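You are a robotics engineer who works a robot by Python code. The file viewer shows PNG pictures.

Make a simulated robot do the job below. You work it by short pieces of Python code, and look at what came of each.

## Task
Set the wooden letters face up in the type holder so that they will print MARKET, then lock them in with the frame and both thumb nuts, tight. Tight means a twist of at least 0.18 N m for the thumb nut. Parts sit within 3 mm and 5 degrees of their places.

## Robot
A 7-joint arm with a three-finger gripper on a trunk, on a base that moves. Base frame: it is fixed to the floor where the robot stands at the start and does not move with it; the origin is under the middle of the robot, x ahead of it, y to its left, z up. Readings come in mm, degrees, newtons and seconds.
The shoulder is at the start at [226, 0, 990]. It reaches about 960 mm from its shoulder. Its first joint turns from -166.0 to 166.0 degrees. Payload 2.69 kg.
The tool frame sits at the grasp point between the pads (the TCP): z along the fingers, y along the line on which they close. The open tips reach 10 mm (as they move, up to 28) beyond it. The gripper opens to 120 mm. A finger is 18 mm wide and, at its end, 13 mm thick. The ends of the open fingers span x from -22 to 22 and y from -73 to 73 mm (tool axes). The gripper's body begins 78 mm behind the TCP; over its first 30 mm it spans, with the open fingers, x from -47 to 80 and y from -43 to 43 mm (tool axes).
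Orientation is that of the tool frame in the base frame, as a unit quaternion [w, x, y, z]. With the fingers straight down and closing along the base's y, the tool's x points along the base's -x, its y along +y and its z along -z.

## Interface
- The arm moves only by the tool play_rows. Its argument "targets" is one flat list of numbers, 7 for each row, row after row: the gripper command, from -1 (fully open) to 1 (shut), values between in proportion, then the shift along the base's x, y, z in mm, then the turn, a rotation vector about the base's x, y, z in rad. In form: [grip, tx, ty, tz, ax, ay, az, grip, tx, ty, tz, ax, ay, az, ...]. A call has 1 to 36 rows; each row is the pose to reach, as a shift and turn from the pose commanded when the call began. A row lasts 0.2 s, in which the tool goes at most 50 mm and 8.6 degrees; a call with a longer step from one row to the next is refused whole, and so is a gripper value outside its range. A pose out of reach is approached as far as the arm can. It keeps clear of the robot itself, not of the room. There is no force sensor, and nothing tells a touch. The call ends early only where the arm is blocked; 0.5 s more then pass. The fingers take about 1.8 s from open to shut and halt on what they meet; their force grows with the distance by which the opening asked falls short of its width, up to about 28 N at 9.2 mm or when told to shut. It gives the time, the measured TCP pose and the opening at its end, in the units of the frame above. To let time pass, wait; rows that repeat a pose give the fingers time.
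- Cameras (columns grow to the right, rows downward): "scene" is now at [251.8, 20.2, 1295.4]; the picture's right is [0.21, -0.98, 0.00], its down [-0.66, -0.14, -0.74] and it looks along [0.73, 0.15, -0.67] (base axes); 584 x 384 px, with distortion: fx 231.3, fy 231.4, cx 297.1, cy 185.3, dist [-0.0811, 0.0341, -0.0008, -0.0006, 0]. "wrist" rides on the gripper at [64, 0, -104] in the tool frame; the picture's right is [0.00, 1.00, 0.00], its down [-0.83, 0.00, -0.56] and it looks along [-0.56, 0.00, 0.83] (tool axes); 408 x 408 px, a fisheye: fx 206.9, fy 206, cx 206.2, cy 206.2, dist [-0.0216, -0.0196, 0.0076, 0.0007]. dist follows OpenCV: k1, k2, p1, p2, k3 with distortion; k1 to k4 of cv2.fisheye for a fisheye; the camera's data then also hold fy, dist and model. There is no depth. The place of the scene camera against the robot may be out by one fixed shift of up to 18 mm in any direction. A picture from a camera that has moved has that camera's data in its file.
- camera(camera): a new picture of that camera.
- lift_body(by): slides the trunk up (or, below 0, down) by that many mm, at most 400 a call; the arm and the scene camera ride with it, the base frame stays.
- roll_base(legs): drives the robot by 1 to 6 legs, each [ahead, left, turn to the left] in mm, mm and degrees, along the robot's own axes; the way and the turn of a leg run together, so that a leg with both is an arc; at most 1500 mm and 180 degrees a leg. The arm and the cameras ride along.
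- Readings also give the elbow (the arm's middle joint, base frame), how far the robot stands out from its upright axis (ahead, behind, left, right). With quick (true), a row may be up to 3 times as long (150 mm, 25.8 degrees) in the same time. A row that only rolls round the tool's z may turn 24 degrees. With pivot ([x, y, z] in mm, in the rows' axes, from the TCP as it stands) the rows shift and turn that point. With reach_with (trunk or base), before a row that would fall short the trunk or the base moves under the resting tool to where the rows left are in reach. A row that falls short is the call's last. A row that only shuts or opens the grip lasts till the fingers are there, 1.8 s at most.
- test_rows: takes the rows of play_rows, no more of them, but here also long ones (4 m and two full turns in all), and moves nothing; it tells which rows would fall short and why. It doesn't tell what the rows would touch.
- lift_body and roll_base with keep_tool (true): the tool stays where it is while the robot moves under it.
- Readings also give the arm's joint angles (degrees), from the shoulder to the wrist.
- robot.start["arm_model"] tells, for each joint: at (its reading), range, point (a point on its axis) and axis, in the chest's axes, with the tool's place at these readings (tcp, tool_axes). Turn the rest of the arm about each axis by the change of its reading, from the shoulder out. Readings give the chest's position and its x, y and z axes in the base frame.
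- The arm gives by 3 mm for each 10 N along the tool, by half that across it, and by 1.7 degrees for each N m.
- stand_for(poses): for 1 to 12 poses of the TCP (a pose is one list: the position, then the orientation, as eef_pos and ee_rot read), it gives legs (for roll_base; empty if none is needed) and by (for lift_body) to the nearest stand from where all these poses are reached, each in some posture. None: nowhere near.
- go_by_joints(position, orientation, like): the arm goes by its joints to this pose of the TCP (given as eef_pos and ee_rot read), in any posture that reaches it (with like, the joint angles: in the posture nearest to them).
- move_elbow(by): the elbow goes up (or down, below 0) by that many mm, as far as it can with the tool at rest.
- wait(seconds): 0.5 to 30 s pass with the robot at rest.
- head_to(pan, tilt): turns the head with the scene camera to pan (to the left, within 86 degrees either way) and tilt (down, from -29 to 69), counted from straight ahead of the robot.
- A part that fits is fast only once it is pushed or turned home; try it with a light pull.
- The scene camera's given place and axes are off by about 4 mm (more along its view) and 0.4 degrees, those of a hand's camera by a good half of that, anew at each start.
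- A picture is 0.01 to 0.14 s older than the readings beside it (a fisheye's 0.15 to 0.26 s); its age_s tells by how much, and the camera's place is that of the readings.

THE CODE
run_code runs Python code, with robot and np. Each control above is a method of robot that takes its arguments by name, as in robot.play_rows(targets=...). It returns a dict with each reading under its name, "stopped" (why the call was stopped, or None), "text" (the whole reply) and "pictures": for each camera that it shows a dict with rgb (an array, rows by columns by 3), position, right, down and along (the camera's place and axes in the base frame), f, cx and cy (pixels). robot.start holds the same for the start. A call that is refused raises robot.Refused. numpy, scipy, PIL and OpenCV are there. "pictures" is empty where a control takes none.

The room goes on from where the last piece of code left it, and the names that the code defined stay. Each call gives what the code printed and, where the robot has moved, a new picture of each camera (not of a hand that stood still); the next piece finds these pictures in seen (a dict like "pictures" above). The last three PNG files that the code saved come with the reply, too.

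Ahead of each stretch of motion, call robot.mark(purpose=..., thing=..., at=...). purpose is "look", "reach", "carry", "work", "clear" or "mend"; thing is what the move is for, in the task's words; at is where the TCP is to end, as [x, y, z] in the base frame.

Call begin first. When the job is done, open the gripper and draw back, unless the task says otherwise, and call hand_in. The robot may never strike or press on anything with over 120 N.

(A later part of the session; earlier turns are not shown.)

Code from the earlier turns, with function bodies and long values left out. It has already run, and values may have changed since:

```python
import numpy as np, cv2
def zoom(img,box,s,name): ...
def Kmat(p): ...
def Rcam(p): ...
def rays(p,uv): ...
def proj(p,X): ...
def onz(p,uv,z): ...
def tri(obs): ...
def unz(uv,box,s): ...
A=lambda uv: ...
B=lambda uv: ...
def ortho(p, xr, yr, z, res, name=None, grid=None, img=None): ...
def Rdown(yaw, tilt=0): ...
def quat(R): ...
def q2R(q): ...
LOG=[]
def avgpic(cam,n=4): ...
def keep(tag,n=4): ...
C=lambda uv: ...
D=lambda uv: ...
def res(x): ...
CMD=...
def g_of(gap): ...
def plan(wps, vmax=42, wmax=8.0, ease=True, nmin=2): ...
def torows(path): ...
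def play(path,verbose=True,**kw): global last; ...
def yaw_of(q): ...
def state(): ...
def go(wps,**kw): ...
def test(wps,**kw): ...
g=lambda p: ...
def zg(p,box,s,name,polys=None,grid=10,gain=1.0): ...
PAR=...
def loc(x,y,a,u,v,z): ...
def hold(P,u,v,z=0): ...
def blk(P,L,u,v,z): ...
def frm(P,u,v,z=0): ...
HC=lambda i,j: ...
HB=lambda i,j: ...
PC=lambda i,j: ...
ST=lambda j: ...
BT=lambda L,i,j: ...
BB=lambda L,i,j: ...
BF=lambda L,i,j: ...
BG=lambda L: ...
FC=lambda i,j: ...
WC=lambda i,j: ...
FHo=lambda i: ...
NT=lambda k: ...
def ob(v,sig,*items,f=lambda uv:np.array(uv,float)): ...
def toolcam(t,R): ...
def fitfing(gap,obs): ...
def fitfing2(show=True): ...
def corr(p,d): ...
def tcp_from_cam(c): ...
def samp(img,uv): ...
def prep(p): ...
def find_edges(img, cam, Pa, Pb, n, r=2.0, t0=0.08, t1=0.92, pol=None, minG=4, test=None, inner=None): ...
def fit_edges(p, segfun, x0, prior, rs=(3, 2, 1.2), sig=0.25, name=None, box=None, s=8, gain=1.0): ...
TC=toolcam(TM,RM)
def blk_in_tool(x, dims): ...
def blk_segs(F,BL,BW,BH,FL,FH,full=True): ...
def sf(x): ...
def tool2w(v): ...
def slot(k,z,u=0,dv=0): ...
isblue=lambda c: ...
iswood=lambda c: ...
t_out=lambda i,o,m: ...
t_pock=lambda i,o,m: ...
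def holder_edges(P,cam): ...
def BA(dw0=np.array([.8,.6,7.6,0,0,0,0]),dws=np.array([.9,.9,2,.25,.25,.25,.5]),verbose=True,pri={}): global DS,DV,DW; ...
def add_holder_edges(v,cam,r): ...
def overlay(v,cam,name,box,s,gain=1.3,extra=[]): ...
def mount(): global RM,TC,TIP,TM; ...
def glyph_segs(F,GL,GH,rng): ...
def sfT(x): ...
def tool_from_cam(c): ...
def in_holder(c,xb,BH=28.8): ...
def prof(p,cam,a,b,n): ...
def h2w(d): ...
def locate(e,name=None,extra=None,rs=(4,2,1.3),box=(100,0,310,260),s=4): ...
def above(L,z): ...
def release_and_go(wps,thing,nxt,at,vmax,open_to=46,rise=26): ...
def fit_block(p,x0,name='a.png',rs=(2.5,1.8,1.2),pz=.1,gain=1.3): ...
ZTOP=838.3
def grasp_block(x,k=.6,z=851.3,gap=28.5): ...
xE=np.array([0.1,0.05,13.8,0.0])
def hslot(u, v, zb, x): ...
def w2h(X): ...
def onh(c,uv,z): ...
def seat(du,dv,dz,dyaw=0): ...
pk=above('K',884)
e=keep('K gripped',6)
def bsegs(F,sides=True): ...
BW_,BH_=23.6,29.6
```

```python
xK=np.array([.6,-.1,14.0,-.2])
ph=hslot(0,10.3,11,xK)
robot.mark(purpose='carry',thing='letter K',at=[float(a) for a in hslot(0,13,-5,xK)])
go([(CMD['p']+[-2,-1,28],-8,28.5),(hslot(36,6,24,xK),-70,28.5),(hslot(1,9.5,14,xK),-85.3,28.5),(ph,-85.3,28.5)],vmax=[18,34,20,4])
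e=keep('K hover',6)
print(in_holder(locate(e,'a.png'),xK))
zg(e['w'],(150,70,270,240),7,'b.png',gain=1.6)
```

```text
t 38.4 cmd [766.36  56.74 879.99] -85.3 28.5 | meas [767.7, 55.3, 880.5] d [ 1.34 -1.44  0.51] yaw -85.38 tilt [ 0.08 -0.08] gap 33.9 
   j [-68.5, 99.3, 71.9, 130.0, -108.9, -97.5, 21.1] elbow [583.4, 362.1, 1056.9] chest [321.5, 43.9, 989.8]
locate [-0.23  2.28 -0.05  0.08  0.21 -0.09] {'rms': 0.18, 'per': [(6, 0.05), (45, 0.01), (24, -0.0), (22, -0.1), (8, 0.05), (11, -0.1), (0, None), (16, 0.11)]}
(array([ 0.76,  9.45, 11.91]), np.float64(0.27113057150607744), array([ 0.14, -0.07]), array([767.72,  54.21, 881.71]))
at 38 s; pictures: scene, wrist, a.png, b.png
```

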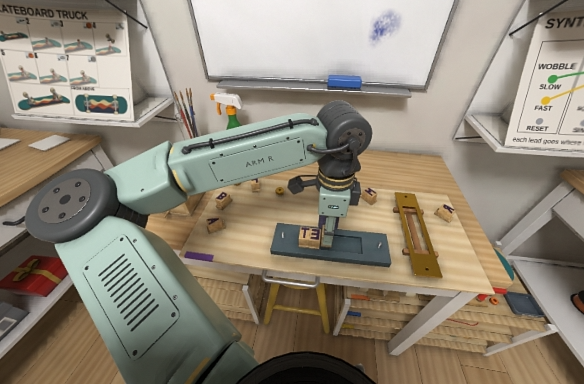

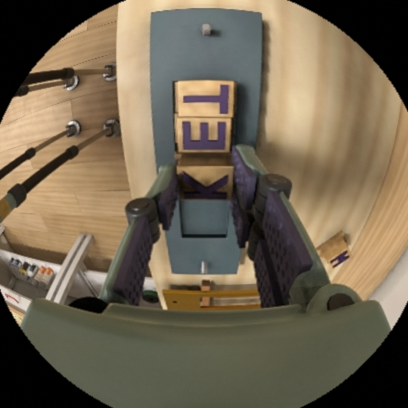

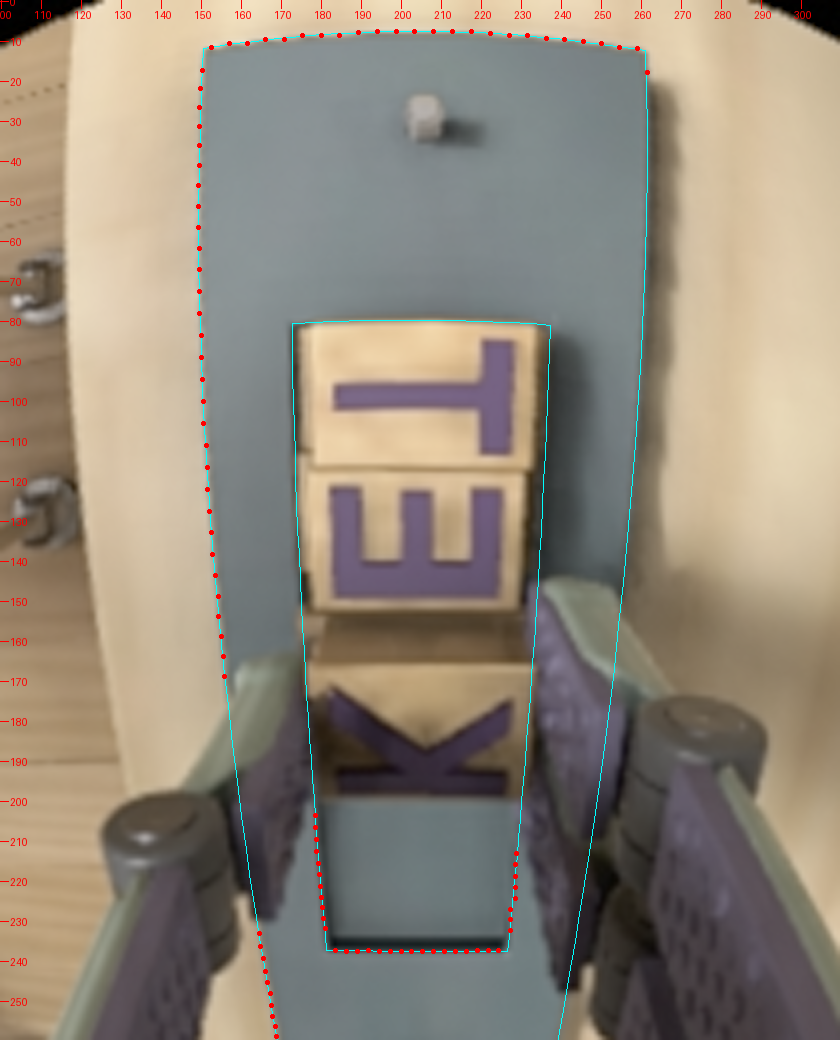

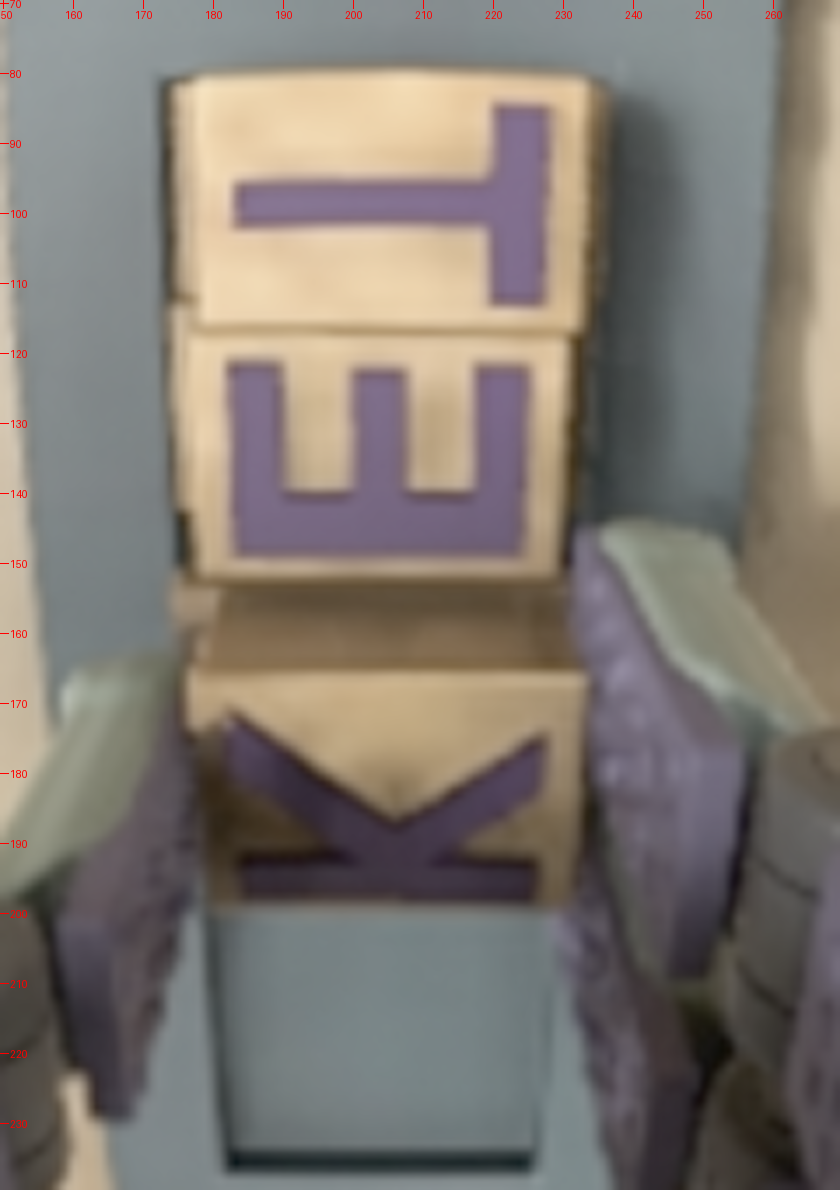

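```python
print(onh(e['cam'],[(205,79.6),(205,116.7),(204,152.4),(178,150),(230,150)],24.4))
go([(CMD['p']+h2w([-.6,1.6,-10.0]),-85.5,28.5)],vmax=5)
e=keep('K mouth',6)
print(in_holder(locate(e),xK))
zg(e['w'],(150,70,270,240),7,'b.png',gain=1.6)
```

```text
[[  0.18  72.28  24.4 ]
 [  0.37  48.26  24.4 ]
 [ -0.11  24.2   24.4 ]
 [-17.13  26.    24.4 ]
 [ 16.85  26.22  24.4 ]]
t 39.5 cmd [765.63  58.29 869.99] -85.5 28.5 | meas [766.7, 56.9, 869.7] d [ 1.07 -1.39 -0.29] yaw -85.22 tilt [ 0.08 -0.08] gap 33.9 
   j [-68.7, 98.4, 73.2, 130.7, -107.5, -96.9, 21.0] elbow [581.6, 362.7, 1050.5] chest [321.5, 43.9, 989.8]
locate [ 0.34  2.02 -0.37  0.13  0.03  0.05] {'rms': 0.21, 'per': [(9, -0.01), (47, 0.09), (24, -0.05), (22, -0.11), (9, 0.1), (12, -0.15), (0, None), (16, 0.09)]}
(array([-0.07, 11.56,  1.12]), np.float64(0.19136737332317466), array([0.06, 0.04]), array([766.79,  56.17, 870.91]))
at 40 s; pictures: scene, wrist, b.png
```

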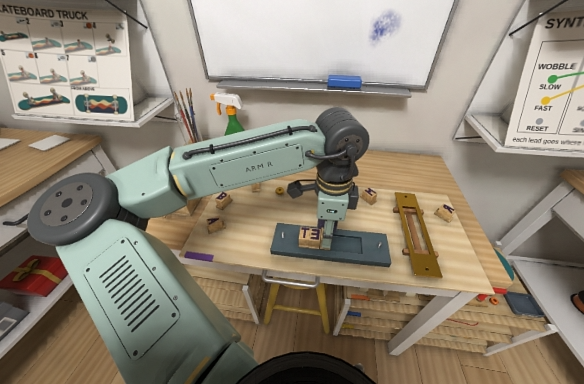

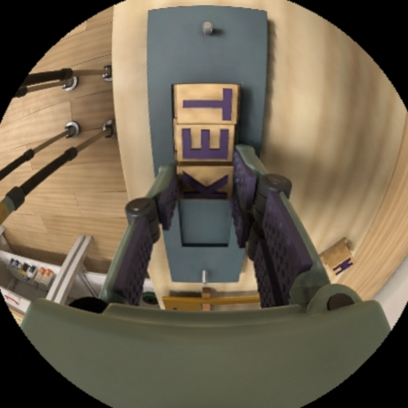

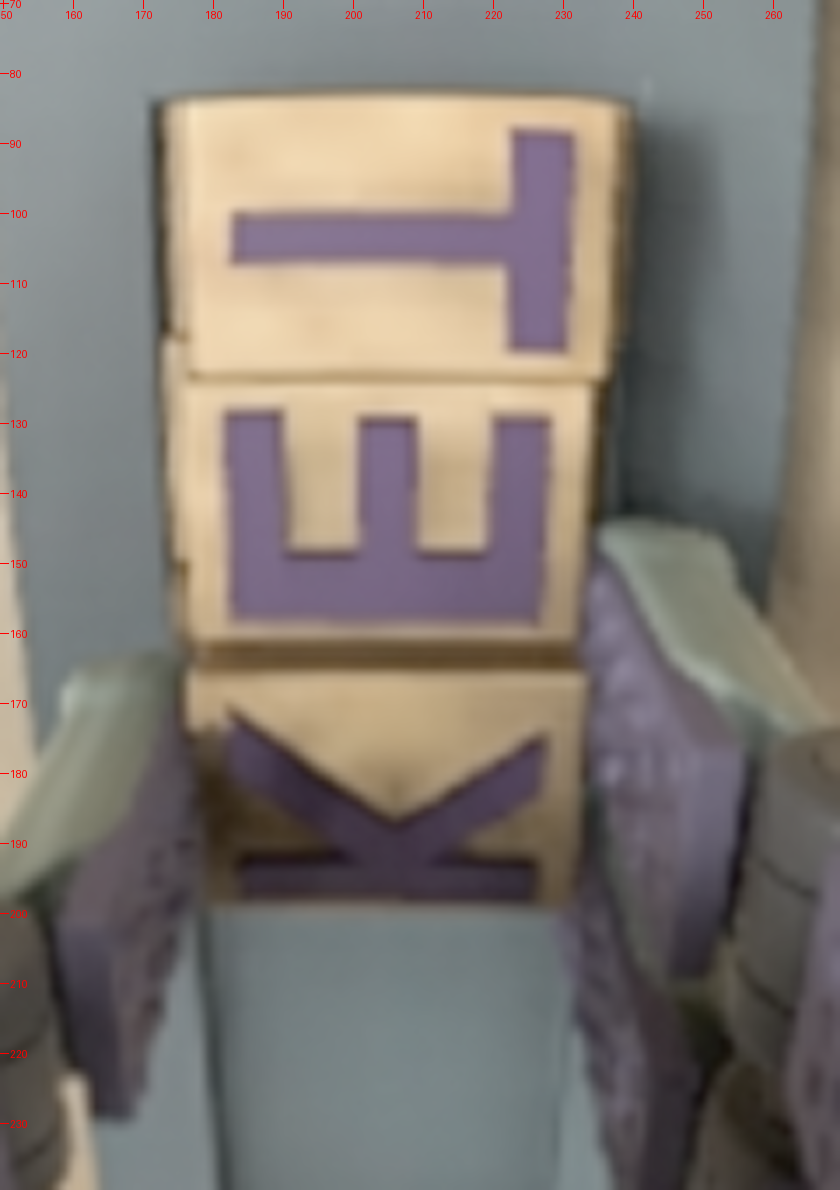

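```python
seat(0,1.2,-6.0,-.1)
e=keep('K in',6)
print(in_holder(locate(e),xK))
zg(e['w'],(150,70,270,260),6,'b.png',gain=1.6)
def seams(e,v0=76,v1=-76,z=24.4):
    vs=np.arange(v0,v1,-.1); img=prep(e['w'])
    pr=np.mean([samp(img,proj(e['cam'],[hold(PAR,u,v,z) for v in vs]))[:,0] for u in(-15.2,-14.8,14.8,15.2)],0)
    d=np.gradient(pr)
    from scipy.signal import find_peaks
    print('dark seams',vs[find_peaks(-pr,prominence=6)[0]],' edges',vs[find_peaks(np.abs(d),height=2.2,prominence=1.5)[0]])
seams(e)
```

```text
t 40.4 cmd [765.53  59.48 863.99] -85.6 28.5 | meas [766.3, 57.7, 865.4] d [ 0.77 -1.78  1.41] yaw -85.22 tilt [ 0.08 -0.08] gap 33.9 
   j [-68.9, 98.0, 73.8, 131.0, -106.8, -96.7, 21.1] elbow [578.1, 365.9, 1046.5] chest [321.4, 43.9, 989.8]
locate [ 0.95  0.04  1.31 -0.09 -0.14 -0.14] {'rms': 0.19, 'per': [(12, -0.01), (47, 0.01), (15, -0.03), (22, -0.1), (8, 0.09), (13, -0.1), (0, None), (16, 0.05)]}
(array([-0.16, 12.35, -5.12]), np.float64(0.2583401995558745), array([-0.15, -0.22]), array([766.77,  57.15, 864.68]))
dark seams [ 59.2  48.8  25.1   8.5 -44.2]  edges [ 72.5  49.3  48.1  25.7  24.5  20.  -47. ]
at 40 s; pictures: scene, wrist, b.png
```

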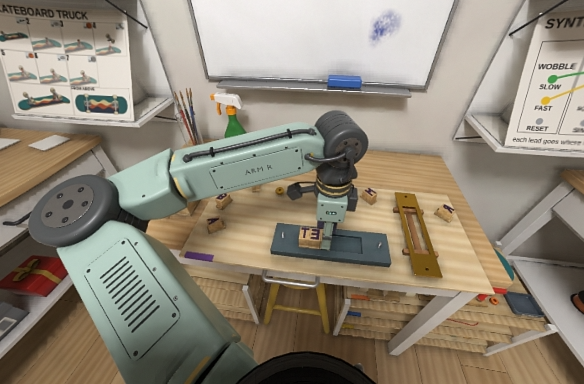

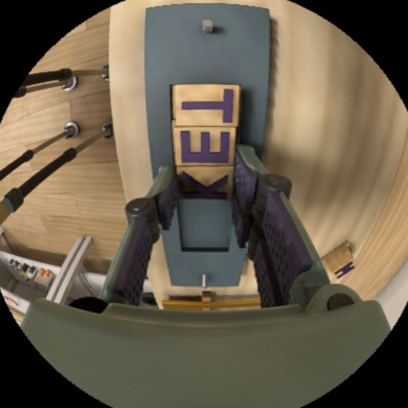

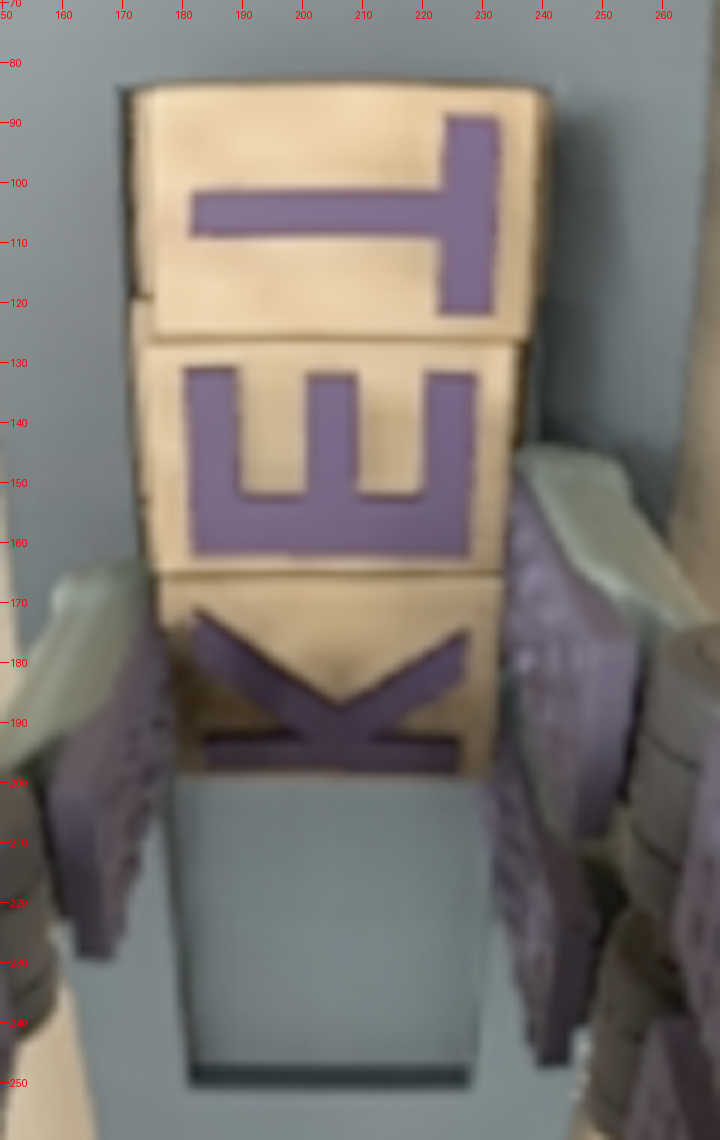

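```python
pr_=above('R',884)
release_and_go([((CMD['p']+pr_)/2+[0,0,36],-62,50),(pr_+[-5,10,8],-42,50),(pr_,-41,50)],'letter K','letter R',above('R',851),[40,36,6])
e=keep('above R',6)
zg(e['w'],(140,110,270,220),9,'b.png',gain=1.2)
```

```text
t 44.2 cmd [ 923.99 -250.22  884.  ] -41.0 50.0 | meas [923.5, -251.7, 885.1] d [-0.49 -1.48  1.1 ] yaw -41.07 tilt [-0.15 -0.07] gap 50.5 
   j [-10.6, 107.9, 91.7, 80.0, -108.1, -91.5, -28.3] elbow [763.9, 73.3, 1101.6] chest [322.1, 44.8, 991.7]
at 44 s; pictures: scene, wrist, b.png
```

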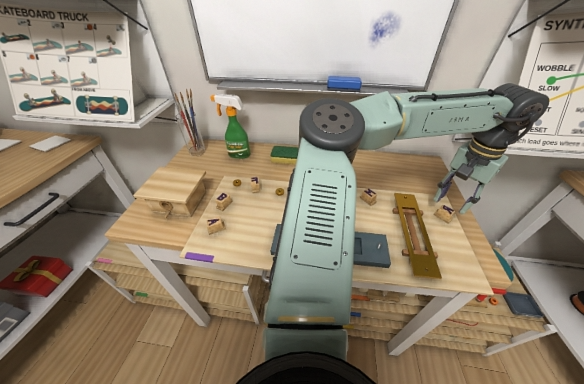

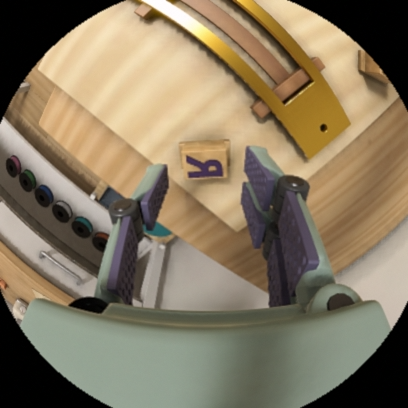

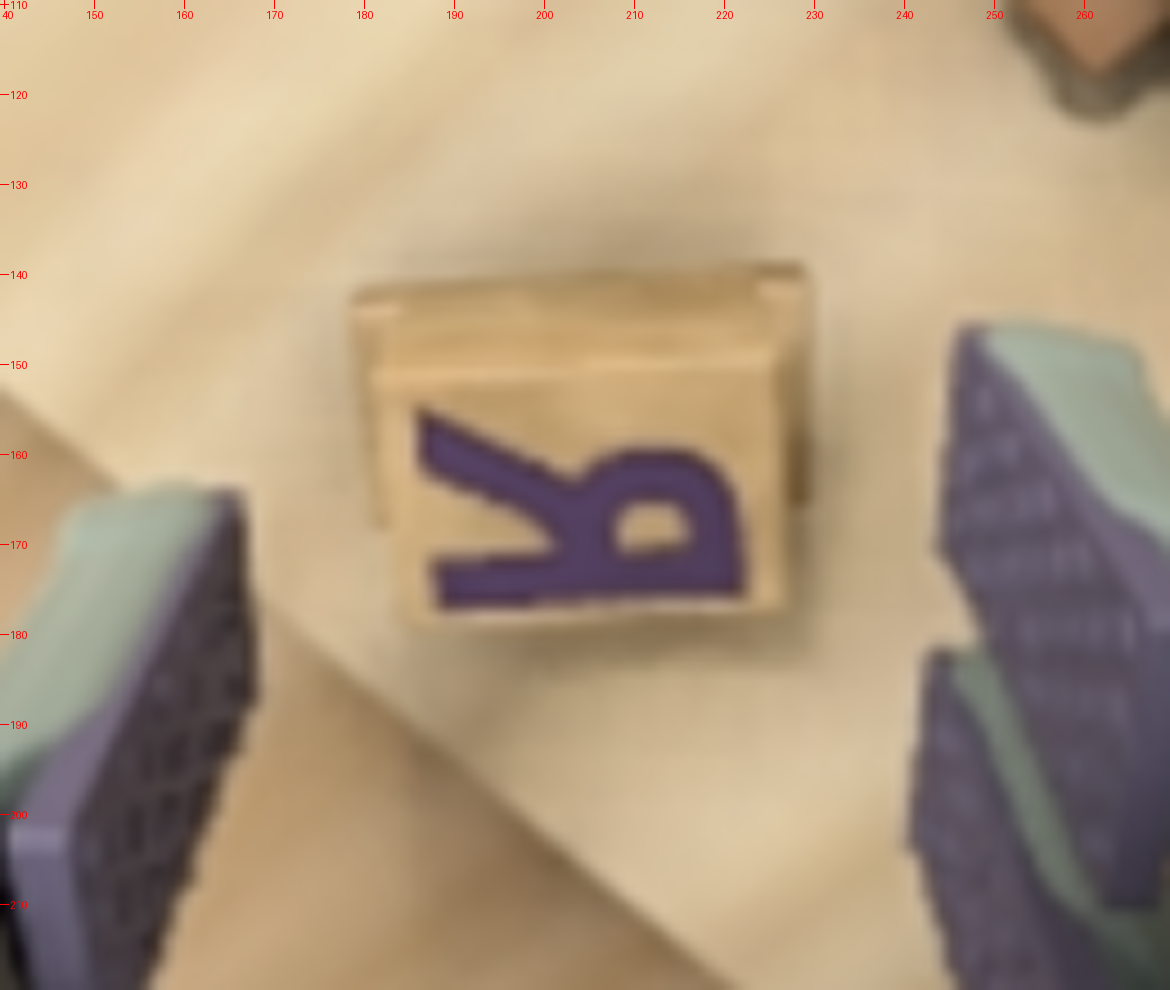

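```python
xr=fit_block(e['w'],[0.3,-1,CMD['p'][2]+.8-ZTOP,-3.8],rs=(2,1.5,1.2),pz=.05,name='b.png')
if abs(xr[0])<3 and abs(xr[1]+1)<2 and abs(xr[3]+3.8)<1.5:
    grasp_block(xr)
    e=keep('R gripped',6)
    xR=fit_block(e['w'],[0,0,14.0,0],pz=.03)
```

```text
block in tool [ 0.08 -0.83 46.53 -3.28] {'rms': 0.35, 'per': [(9, 0.34), (24, -0.24), (5, 0.45), (5, 0.16), (14, 0.03), (13, -0.06)]}
t 46.5 cmd [ 923.63 -250.56  851.3 ] -37.72 28.5 | meas [923.7, -252.0, 852.9] d [ 0.07 -1.44  1.6 ] yaw -37.92 tilt [-0.15 -0.07] gap 34.2 
   j [-10.6, 106.1, 94.1, 81.3, -106.6, -88.6, -31.9] elbow [771.4, 75.9, 1085.7] chest [320.6, 43.5, 990.1]
block in tool [ 1.62 -0.1  14.01 -0.05] {'rms': 0.53, 'per': [(20, -0.28), (16, 0.71), (5, 0.98), (2, 0.94), (14, 0.04), (12, -0.07)]}
at 47 s; pictures: scene, wrist, b.png, a.png
```

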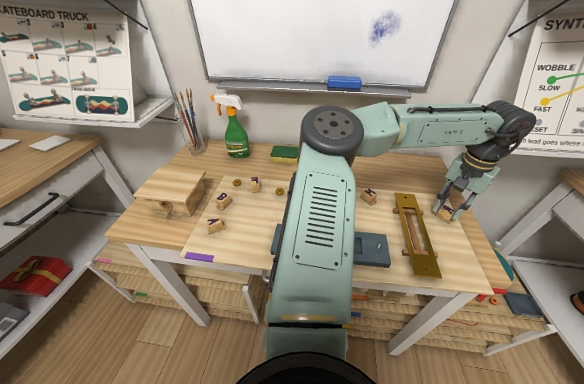

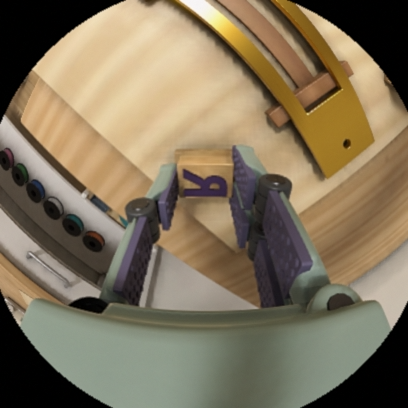

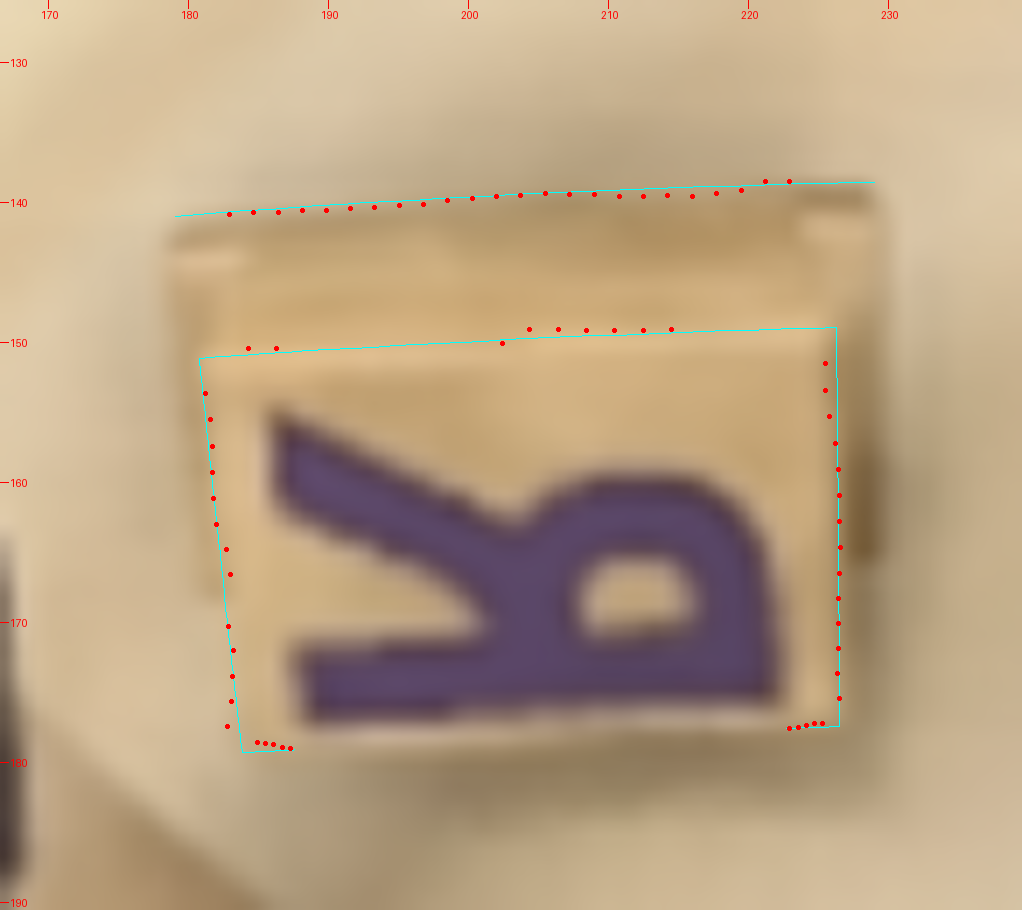

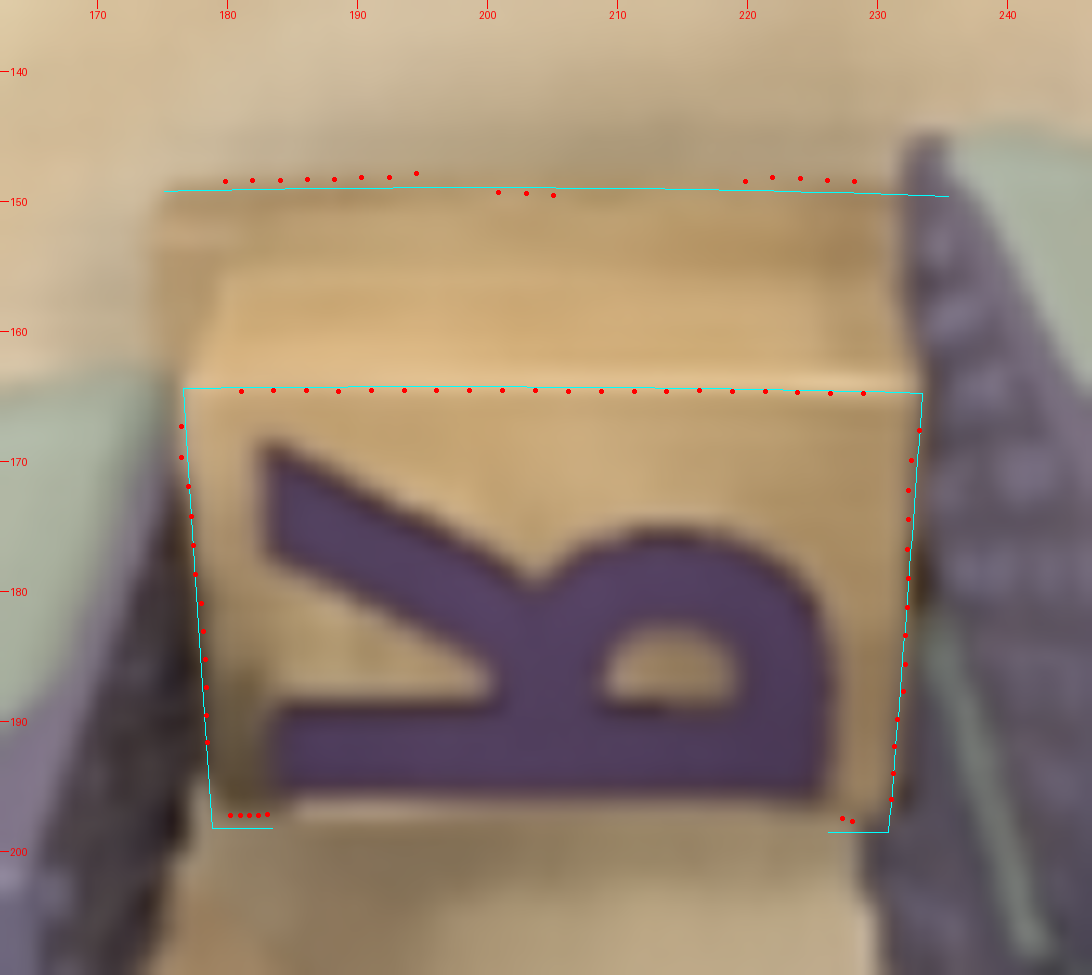

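```python
xR=np.array([2.2,-.1,14.0,-.1])
BIAS=np.array([1.2,-2.0,1.0])
def hslot(u,v,zb,x,yaw=-85.3):
    return hold(PAR,u,v,zb)+[0,0,x[2]+28.8]-Rdown(yaw)@np.array([x[0],x[1],0])-BIAS
ph=hslot(0.1,-14.5,11,xR)
robot.mark(purpose='carry',thing='letter R',at=[float(a) for a in hslot(0,-11.5,-5,xR)])
go([(CMD['p']+[-2,3,32],-40,28.5),(np.array([850,-120,900.]),-62,28.5),(hslot(14,-26,24,xR),-82,28.5),(hslot(.6,-15,14,xR),-85.4,28.5),(ph,-85.4,28.5)],vmax=[18,38,36,14,4])
e=keep('R hover',6)
print(in_holder(locate(e,'a.png',box=(100,0,310,300)),xR));seams(e)
zg(e['w'],(150,70,270,240),7,'b.png',gain=1.6)
```

```text
t 49.7 cmd [768.09  30.65 879.79] -85.4 28.5 | meas [769.9, 31.4, 881.5] d [1.81 0.75 1.71] yaw -85.13 tilt [0.08 0.08] gap 34.2 
   j [-64.6, 100.8, 73.0, 129.7, -109.2, -95.9, 17.5] elbow [604.0, 348.2, 1068.8] chest [322.5, 43.6, 991.7]
locate [-0.08 -0.49  2.36 -0.54  0.01 -0.2 ] {'rms': 0.18, 'per': [(6, -0.06), (42, 0.0), (0, None), (21, 0.0), (1, 0.4), (4, -0.25), (0, None), (16, 0.04)]}
(array([  0.48, -13.93,  11.13]), np.float64(0.3948508823964261), array([-0.03, -0.47]), array([769.63,  29.61, 880.94]))
dark seams [ 57.4  47.5  38.8  24.2  -1.2 -32.6 -52.4]  edges [ 70.9  48.   47.   24.7  23.4   0.7  -8.  -12.2 -34.8 -54. ]
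at 50 s; pictures: scene, wrist, a.png, b.png
```

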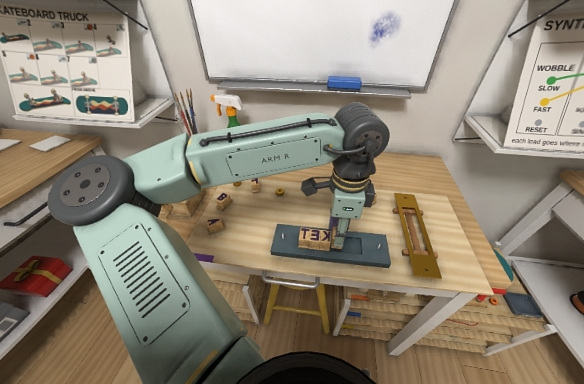

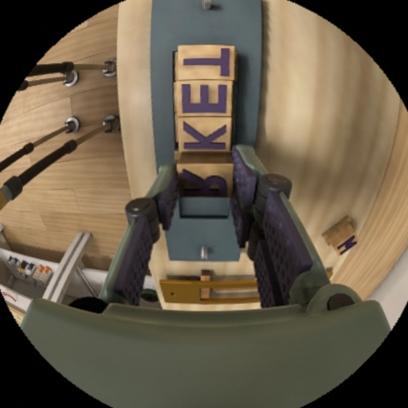

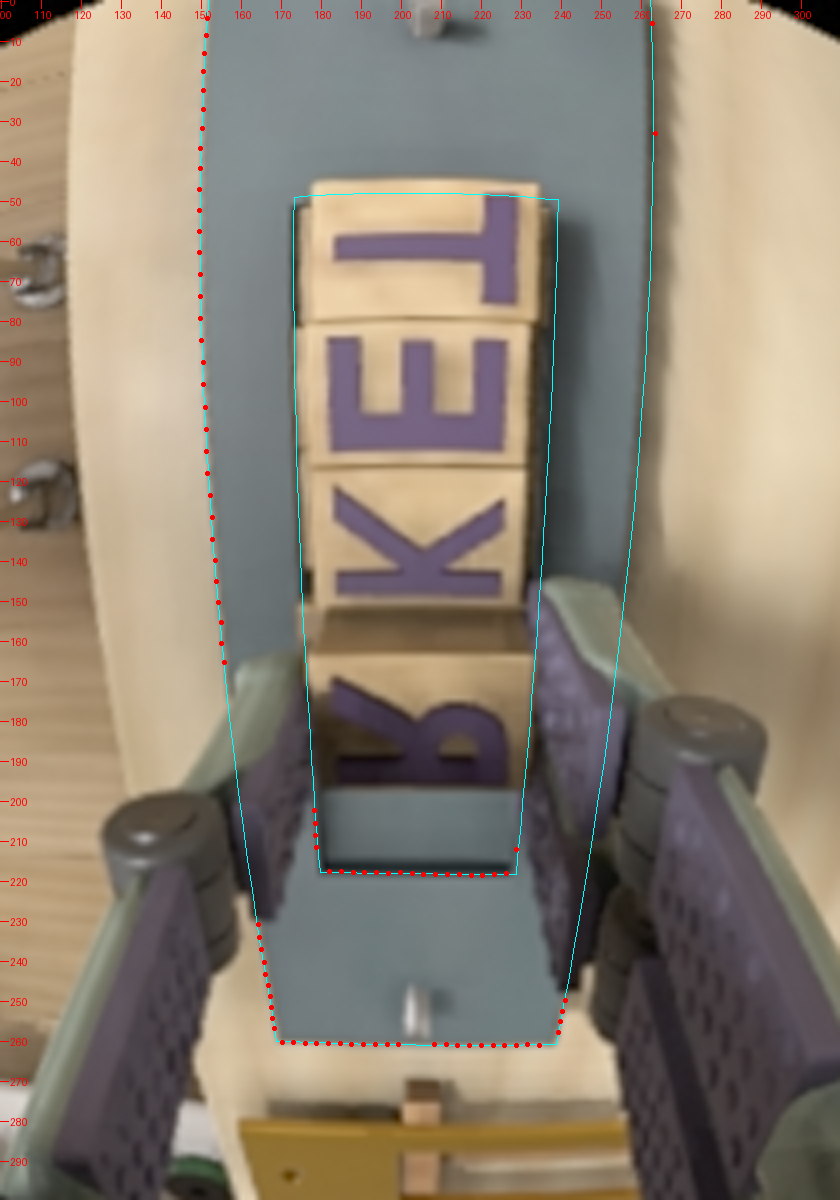

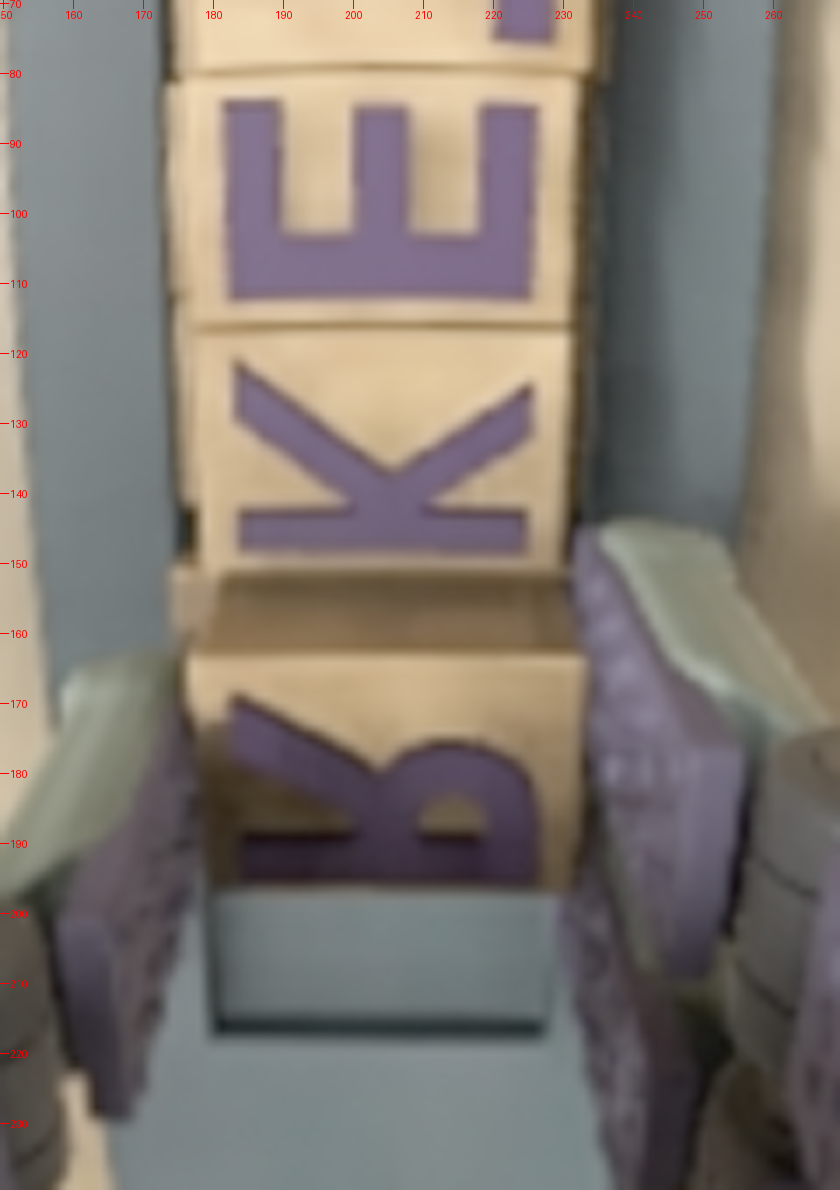

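```python
EX=lambda:[(hold(PAR,-15,72.45,24.4),hold(PAR,15,72.45,24.4),dict(n=20,pol=(-1,-.3,0),inner=h2w([0,-1,0]),minG=15))]
b,yw,_,_=in_holder(locate(e,extra=EX()),xR);print(b,yw);seams(e)
go([(CMD['p']+h2w([.1-b[0],-11.9-b[1],1.5-b[2]]),CMD['yaw']-yw*.7,28.5)],vmax=5)
e=keep('R mouth',6)
print(in_holder(locate(e,extra=EX()),xR));seams(e)
zg(e['w'],(150,70,270,240),7,'b.png',gain=1.6)
```

```text
locate [ 0.51  0.79  0.33 -0.1  -0.07 -0.07] {'rms': 0.28, 'per': [(6, -0.43), (42, -0.03), (0, None), (22, -0.02), (1, -0.13), (4, -0.16), (0, None), (16, 0.12), (20, 0.05)]}
[  0.92 -12.77  13.09] 0.24124712013561123
dark seams [ 67.3  59.   48.7  24.8  -1.1 -31.1 -52.6]  edges [ 72.4  49.1  48.2  25.4  24.1   1.   -7.8 -14.9 -34.9 -54.2]
t 51.1 cmd [767.2   31.45 868.21] -85.57 28.5 | meas [768.3, 31.9, 868.2] d [ 1.1   0.45 -0.01] yaw -85.54 tilt [0.08 0.08] gap 34.2 
   j [-64.8, 99.7, 74.5, 130.8, -107.3, -95.2, 17.6] elbow [602.0, 348.4, 1060.0] chest [322.5, 43.6, 991.7]
locate [ 0.1   2.97  0.71  0.48 -0.17  0.13] {'rms': 0.16, 'per': [(5, -0.0), (44, 0.01), (0, None), (22, -0.08), (0, None), (6, -0.22), (0, None), (16, 0.06), (20, -0.01)]}
(array([ -0.24, -12.11,  -0.48]), np.float64(-0.43408137910765277), array([0.04, 0.6 ]), array([768.74,  30.56, 869.29]))
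dark seams [ 66.6  59.1  48.3  24.4  -0.8 -24.4 -50.9]  edges [ 72.5  70.4  50.9  48.9  47.8  24.8  23.8   0.5  -2.   -6.1  -8.2 -49.2 -52.8]
at 51 s; pictures: scene, wrist, b.png
```

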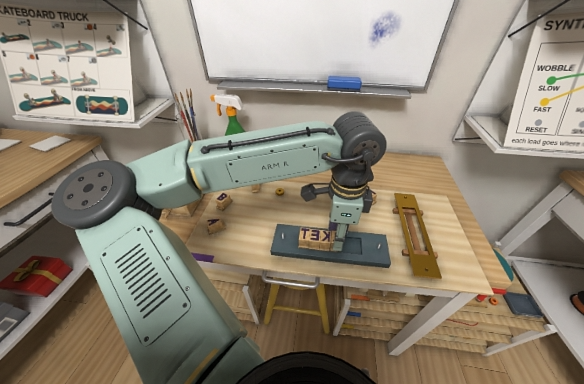

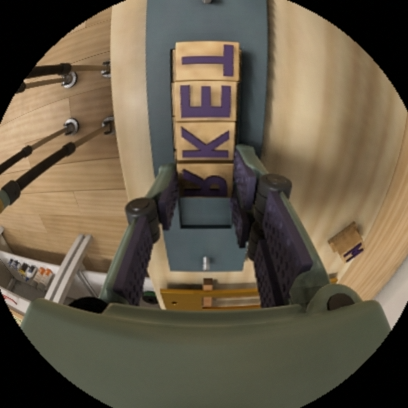

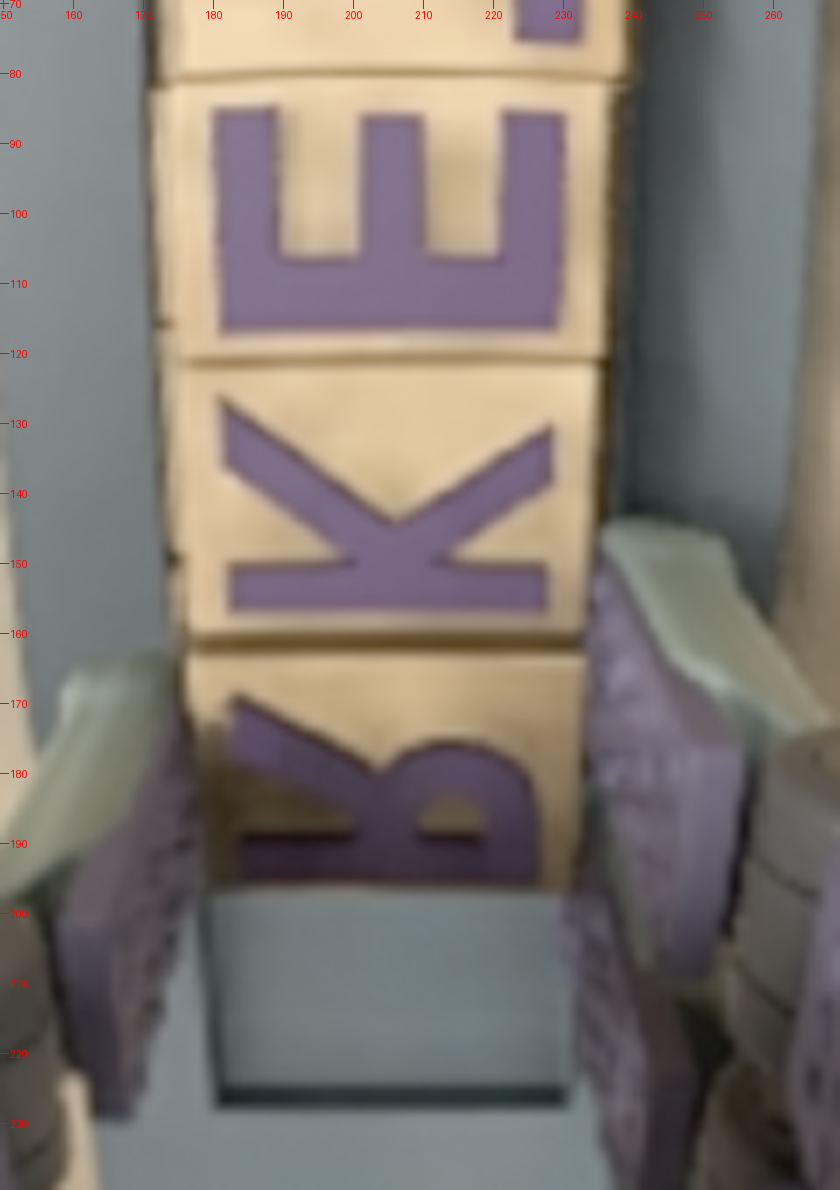

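```python
p0=CMD['p'].copy();y=CMD['yaw']+.2
play(np.array([[*(p0+h2w([.2,.2,-3.2])),y,28.5],[*(p0+h2w([.2,1.3,-3.8])),y,28.5],[*(p0+h2w([.2,1.3,-4.3])),y,28.5]]))
e=keep('R in',6)
print(in_holder(locate(e,extra=EX()),xR));seams(e)
zg(e['w'],(150,30,270,260),5,'b.png',gain=1.6)
```

```text
t 52.0 cmd [767.29  32.76 863.91] -85.37 28.5 | meas [767.6, 32.0, 865.1] d [ 0.31 -0.76  1.19] yaw -85.22 tilt [0.16 0.17] gap 34.2 
   j [-65.0, 99.5, 74.9, 130.9, -106.9, -95.0, 17.4] elbow [603.0, 352.8, 1059.3] chest [322.5, 43.6, 991.7]
locate [ 0.03  2.36 -0.87  0.21 -0.02  0.05] {'rms': 0.15, 'per': [(5, -0.09), (44, 0.01), (0, None), (22, -0.08), (0, None), (6, -0.09), (0, None), (16, 0.14), (20, -0.0)]}
(array([ -0.35, -11.64,  -2.68]), np.float64(0.01565940314212355), array([0.17, 0.25]), array([768.5 ,  31.26, 867.11]))
dark seams [ 67.1  59.9  48.5  41.3  24.6   0.1 -23.  -50.3]  edges [ 72.4  49.   48.   25.2  24.1   0.9  -0.6  -6.5 -48.2 -52. ]
at 52 s; pictures: scene, wrist, b.png
```

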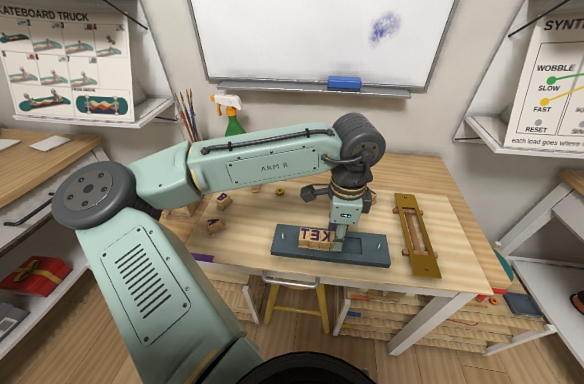

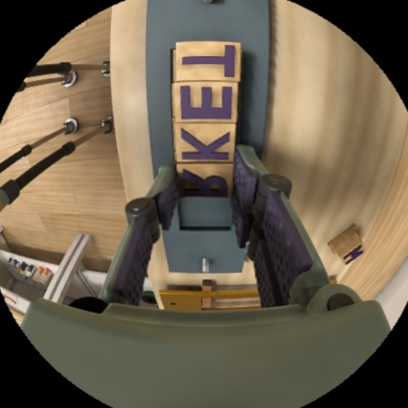

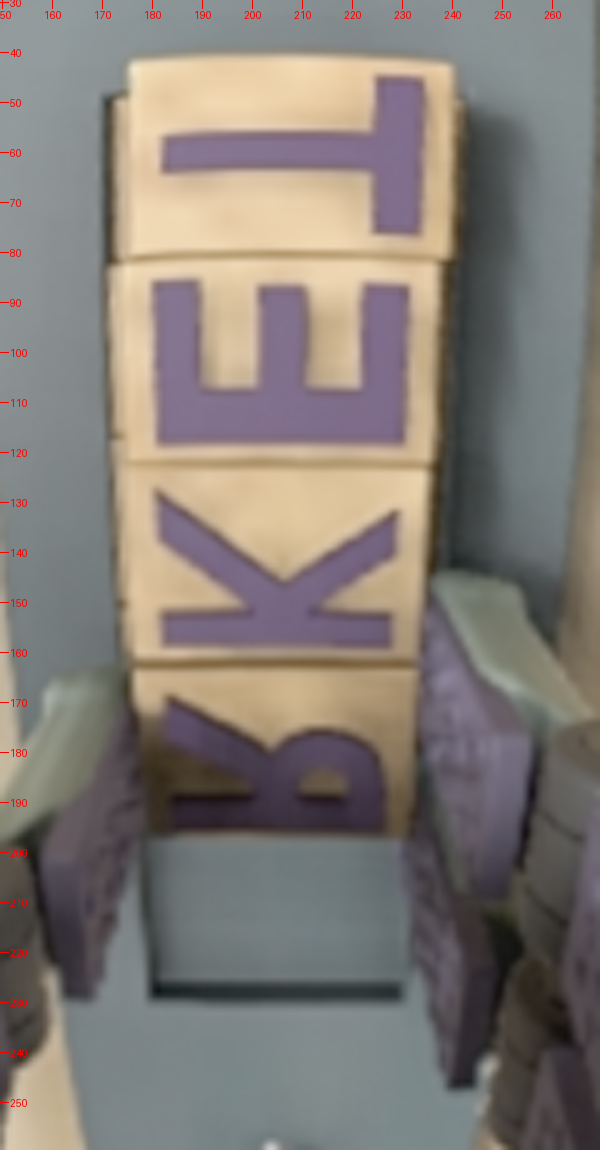

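```python
def span(p,row,x0=170,x1=240,th=None):
    img=prep(p); xs=np.arange(x0,x1,.05); pr=np.mean([samp(img,np.c_[xs,np.full(len(xs),row+d)])[:,1] for d in(-.5,0,.5)],0)
    g=np.gradient(pr); a=xs[(xs>178)&(xs<188)][g[(xs>178)&(xs<188)].argmin()]; b=xs[(xs>222)&(xs<234)][g[(xs>222)&(xs<234)].argmax()]
    d=rays(TC,[(a,row),(b,row)]); P=TC['position']+d*((12.5-TC['position'][2])/d[:,2])[:,None]
    return round(a,2),round(b,2),round(P[1,1]-P[0,1],2)
T={x['tag']:x for x in LOG}
for tag,rows in[('K in',(155,158,195)),('K mouth',(152,155,195)),('R in',(110,114,155,157,192)),('R mouth',(110,113,152,154,192))]:
    print(tag,[span(T[tag]['w'],r) for r in rows])
zg(e['w'],(160,135,250,205),12,'b.png',gain=1.3)
```

```text
K in [(np.float64(180.65), np.float64(228.05), np.float64(26.94)), (np.float64(180.7), np.float64(228.0), np.float64(27.05)), (np.float64(178.65), np.float64(227.05), np.float64(30.45))]
K mouth [(np.float64(181.9), np.float64(227.7), np.float64(25.86)), (np.float64(181.85), np.float64(227.3), np.float64(25.82)), (np.float64(182.8), np.float64(227.0), np.float64(27.77))]
R in [(np.float64(180.5), np.float64(231.35), np.float64(26.82)), (np.float64(180.6), np.float64(230.75), np.float64(26.58)), (np.float64(181.65), np.float64(227.85), np.float64(26.25)), (np.float64(181.7), np.float64(228.0), np.float64(26.42)), (np.float64(178.6), np.float64(227.0), np.float64(30.18))]
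R mouth [(np.float64(180.5), np.float64(230.45), np.float64(26.34)), (np.float64(180.65), np.float64(229.95), np.float64(26.09)), (np.float64(181.9), np.float64(227.8), np.float64(25.91)), (np.float64(181.8), np.float64(227.8), np.float64(26.08)), (np.float64(178.6), np.float64(227.15), np.float64(30.27))]
at 52 s; pictures: b.png
```

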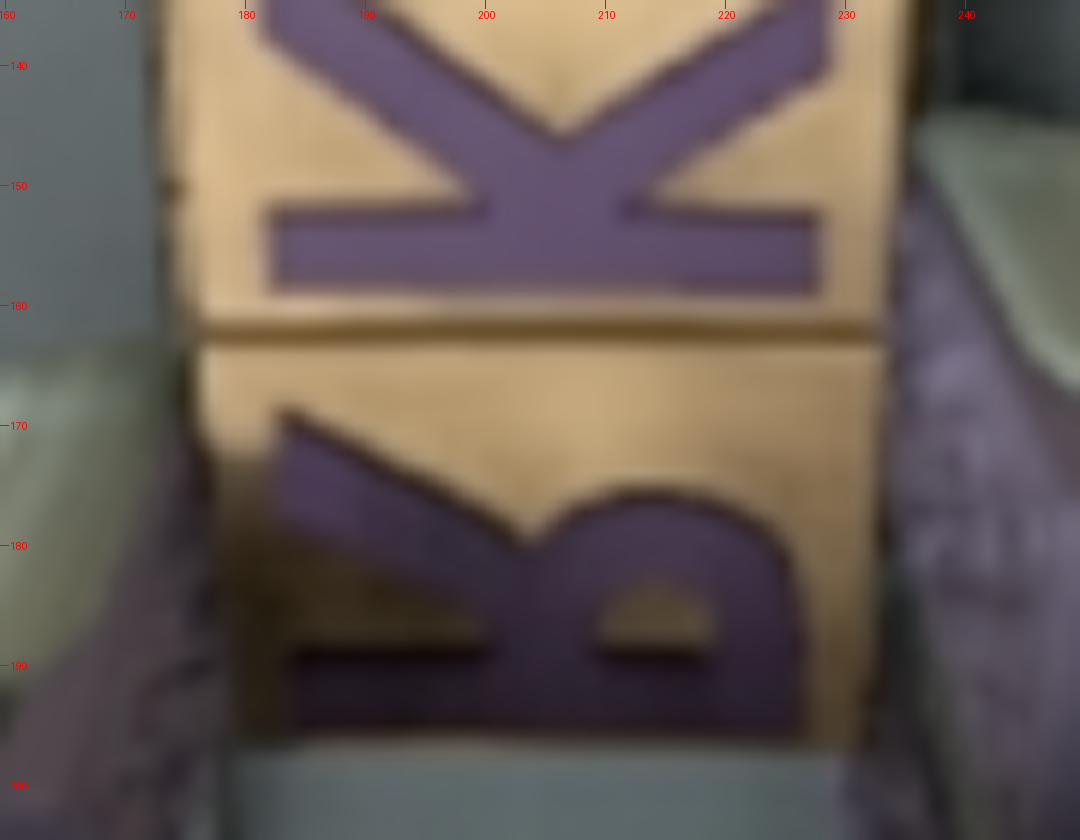

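```python
p0=CMD['p'].copy();y=CMD['yaw']
play(np.array([[*(p0+h2w([.3,0,-.8])),y,28.5],[*(p0+h2w([.3,0,-1.5])),y,28.5]]))
e=keep('R in2',6)
print(in_holder(locate(e,extra=EX()),xR));seams(e)
print([span(e['w'],r) for r in (110,114,155,157)])
zg(e['w'],(160,135,250,205),12,'b.png',gain=1.3)
robot.mark(purpose='clear',thing='letter R',at=[float(a) for a in CMD['p']+[0,0,26]])
play(np.array([[*CMD['p'],y,46]]))
e=keep('R free',6)
print(in_holder(locate(e,extra=EX()),xR));seams(e)
zg(e['w'],(160,135,250,205),12,'c.png',gain=1.3)
```

```text
t 52.6 cmd [767.59  32.79 862.41] -85.37 28.5 | meas [767.6, 32.1, 865.1] d [ 0.01 -0.69  2.69] yaw -85.22 tilt [0. 0.] gap 34.2 
   j [-65.0, 99.4, 75.0, 130.9, -106.9, -95.0, 17.4] elbow [603.0, 352.8, 1059.3] chest [322.3, 43.6, 991.8]
locate [ 0.63  2.22 -0.29  0.45 -0.16  0.06] {'rms': 0.2, 'per': [(6, -0.05), (45, 0.0), (0, None), (22, -0.09), (0, None), (6, -0.03), (0, None), (16, 0.14), (20, -0.0)]}
(array([ -0.21, -11.27,  -3.5 ]), np.float64(-0.04771623509800804), array([-0.06,  0.4 ]), array([768.78,  31.56, 866.28]))
dark seams [ 60.6  48.5  41.4  24.4   0.4 -22.1 -50.2]  edges [ 72.4  70.4  51.1  49.   48.   24.9  23.8   1.    0.   -6.  -48.3 -52. ]
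[(np.float64(179.75), np.float64(231.4), np.float64(27.24)), (np.float64(180.45), np.float64(230.6), np.float64(26.58)), (np.float64(181.55), np.float64(229.15), np.float64(27.05)), (np.float64(181.65), np.float64(229.1), np.float64(27.08))]
t 53.2 cmd [767.59  32.79 862.41] -85.37 46.0 | meas [766.5, 32.3, 863.9] d [-1.09 -0.49  1.49] yaw -85.22 tilt [0.08 0.08] gap 45.6 
   j [-65.0, 99.3, 75.2, 131.2, -106.7, -94.9, 17.1] elbow [600.3, 350.6, 1055.8] chest [322.3, 43.6, 991.6]
locate [ 0.35 -0.53  1.33 -0.13  0.05  0.01] {'rms': 0.19, 'per': [(10, -0.23), (43, 0.01), (0, None), (22, 0.1), (8, 0.08), (9, -0.29), (0, None), (16, -0.02), (20, -0.01)]}
(array([ -1.68, -11.24,  -6.76]), np.float64(0.1076715401507613), array([ 0.13, -0.05]), array([767.15,  31.78, 863.04]))
dark seams [ 57.6  48.9  41.4  25.    1.1 -21.9 -48.9]  edges [ 72.4  49.3  48.4  25.5  24.5   1.7   0.6 -47.  -51.5]
at 53 s; pictures: scene, wrist, b.png, c.png
```

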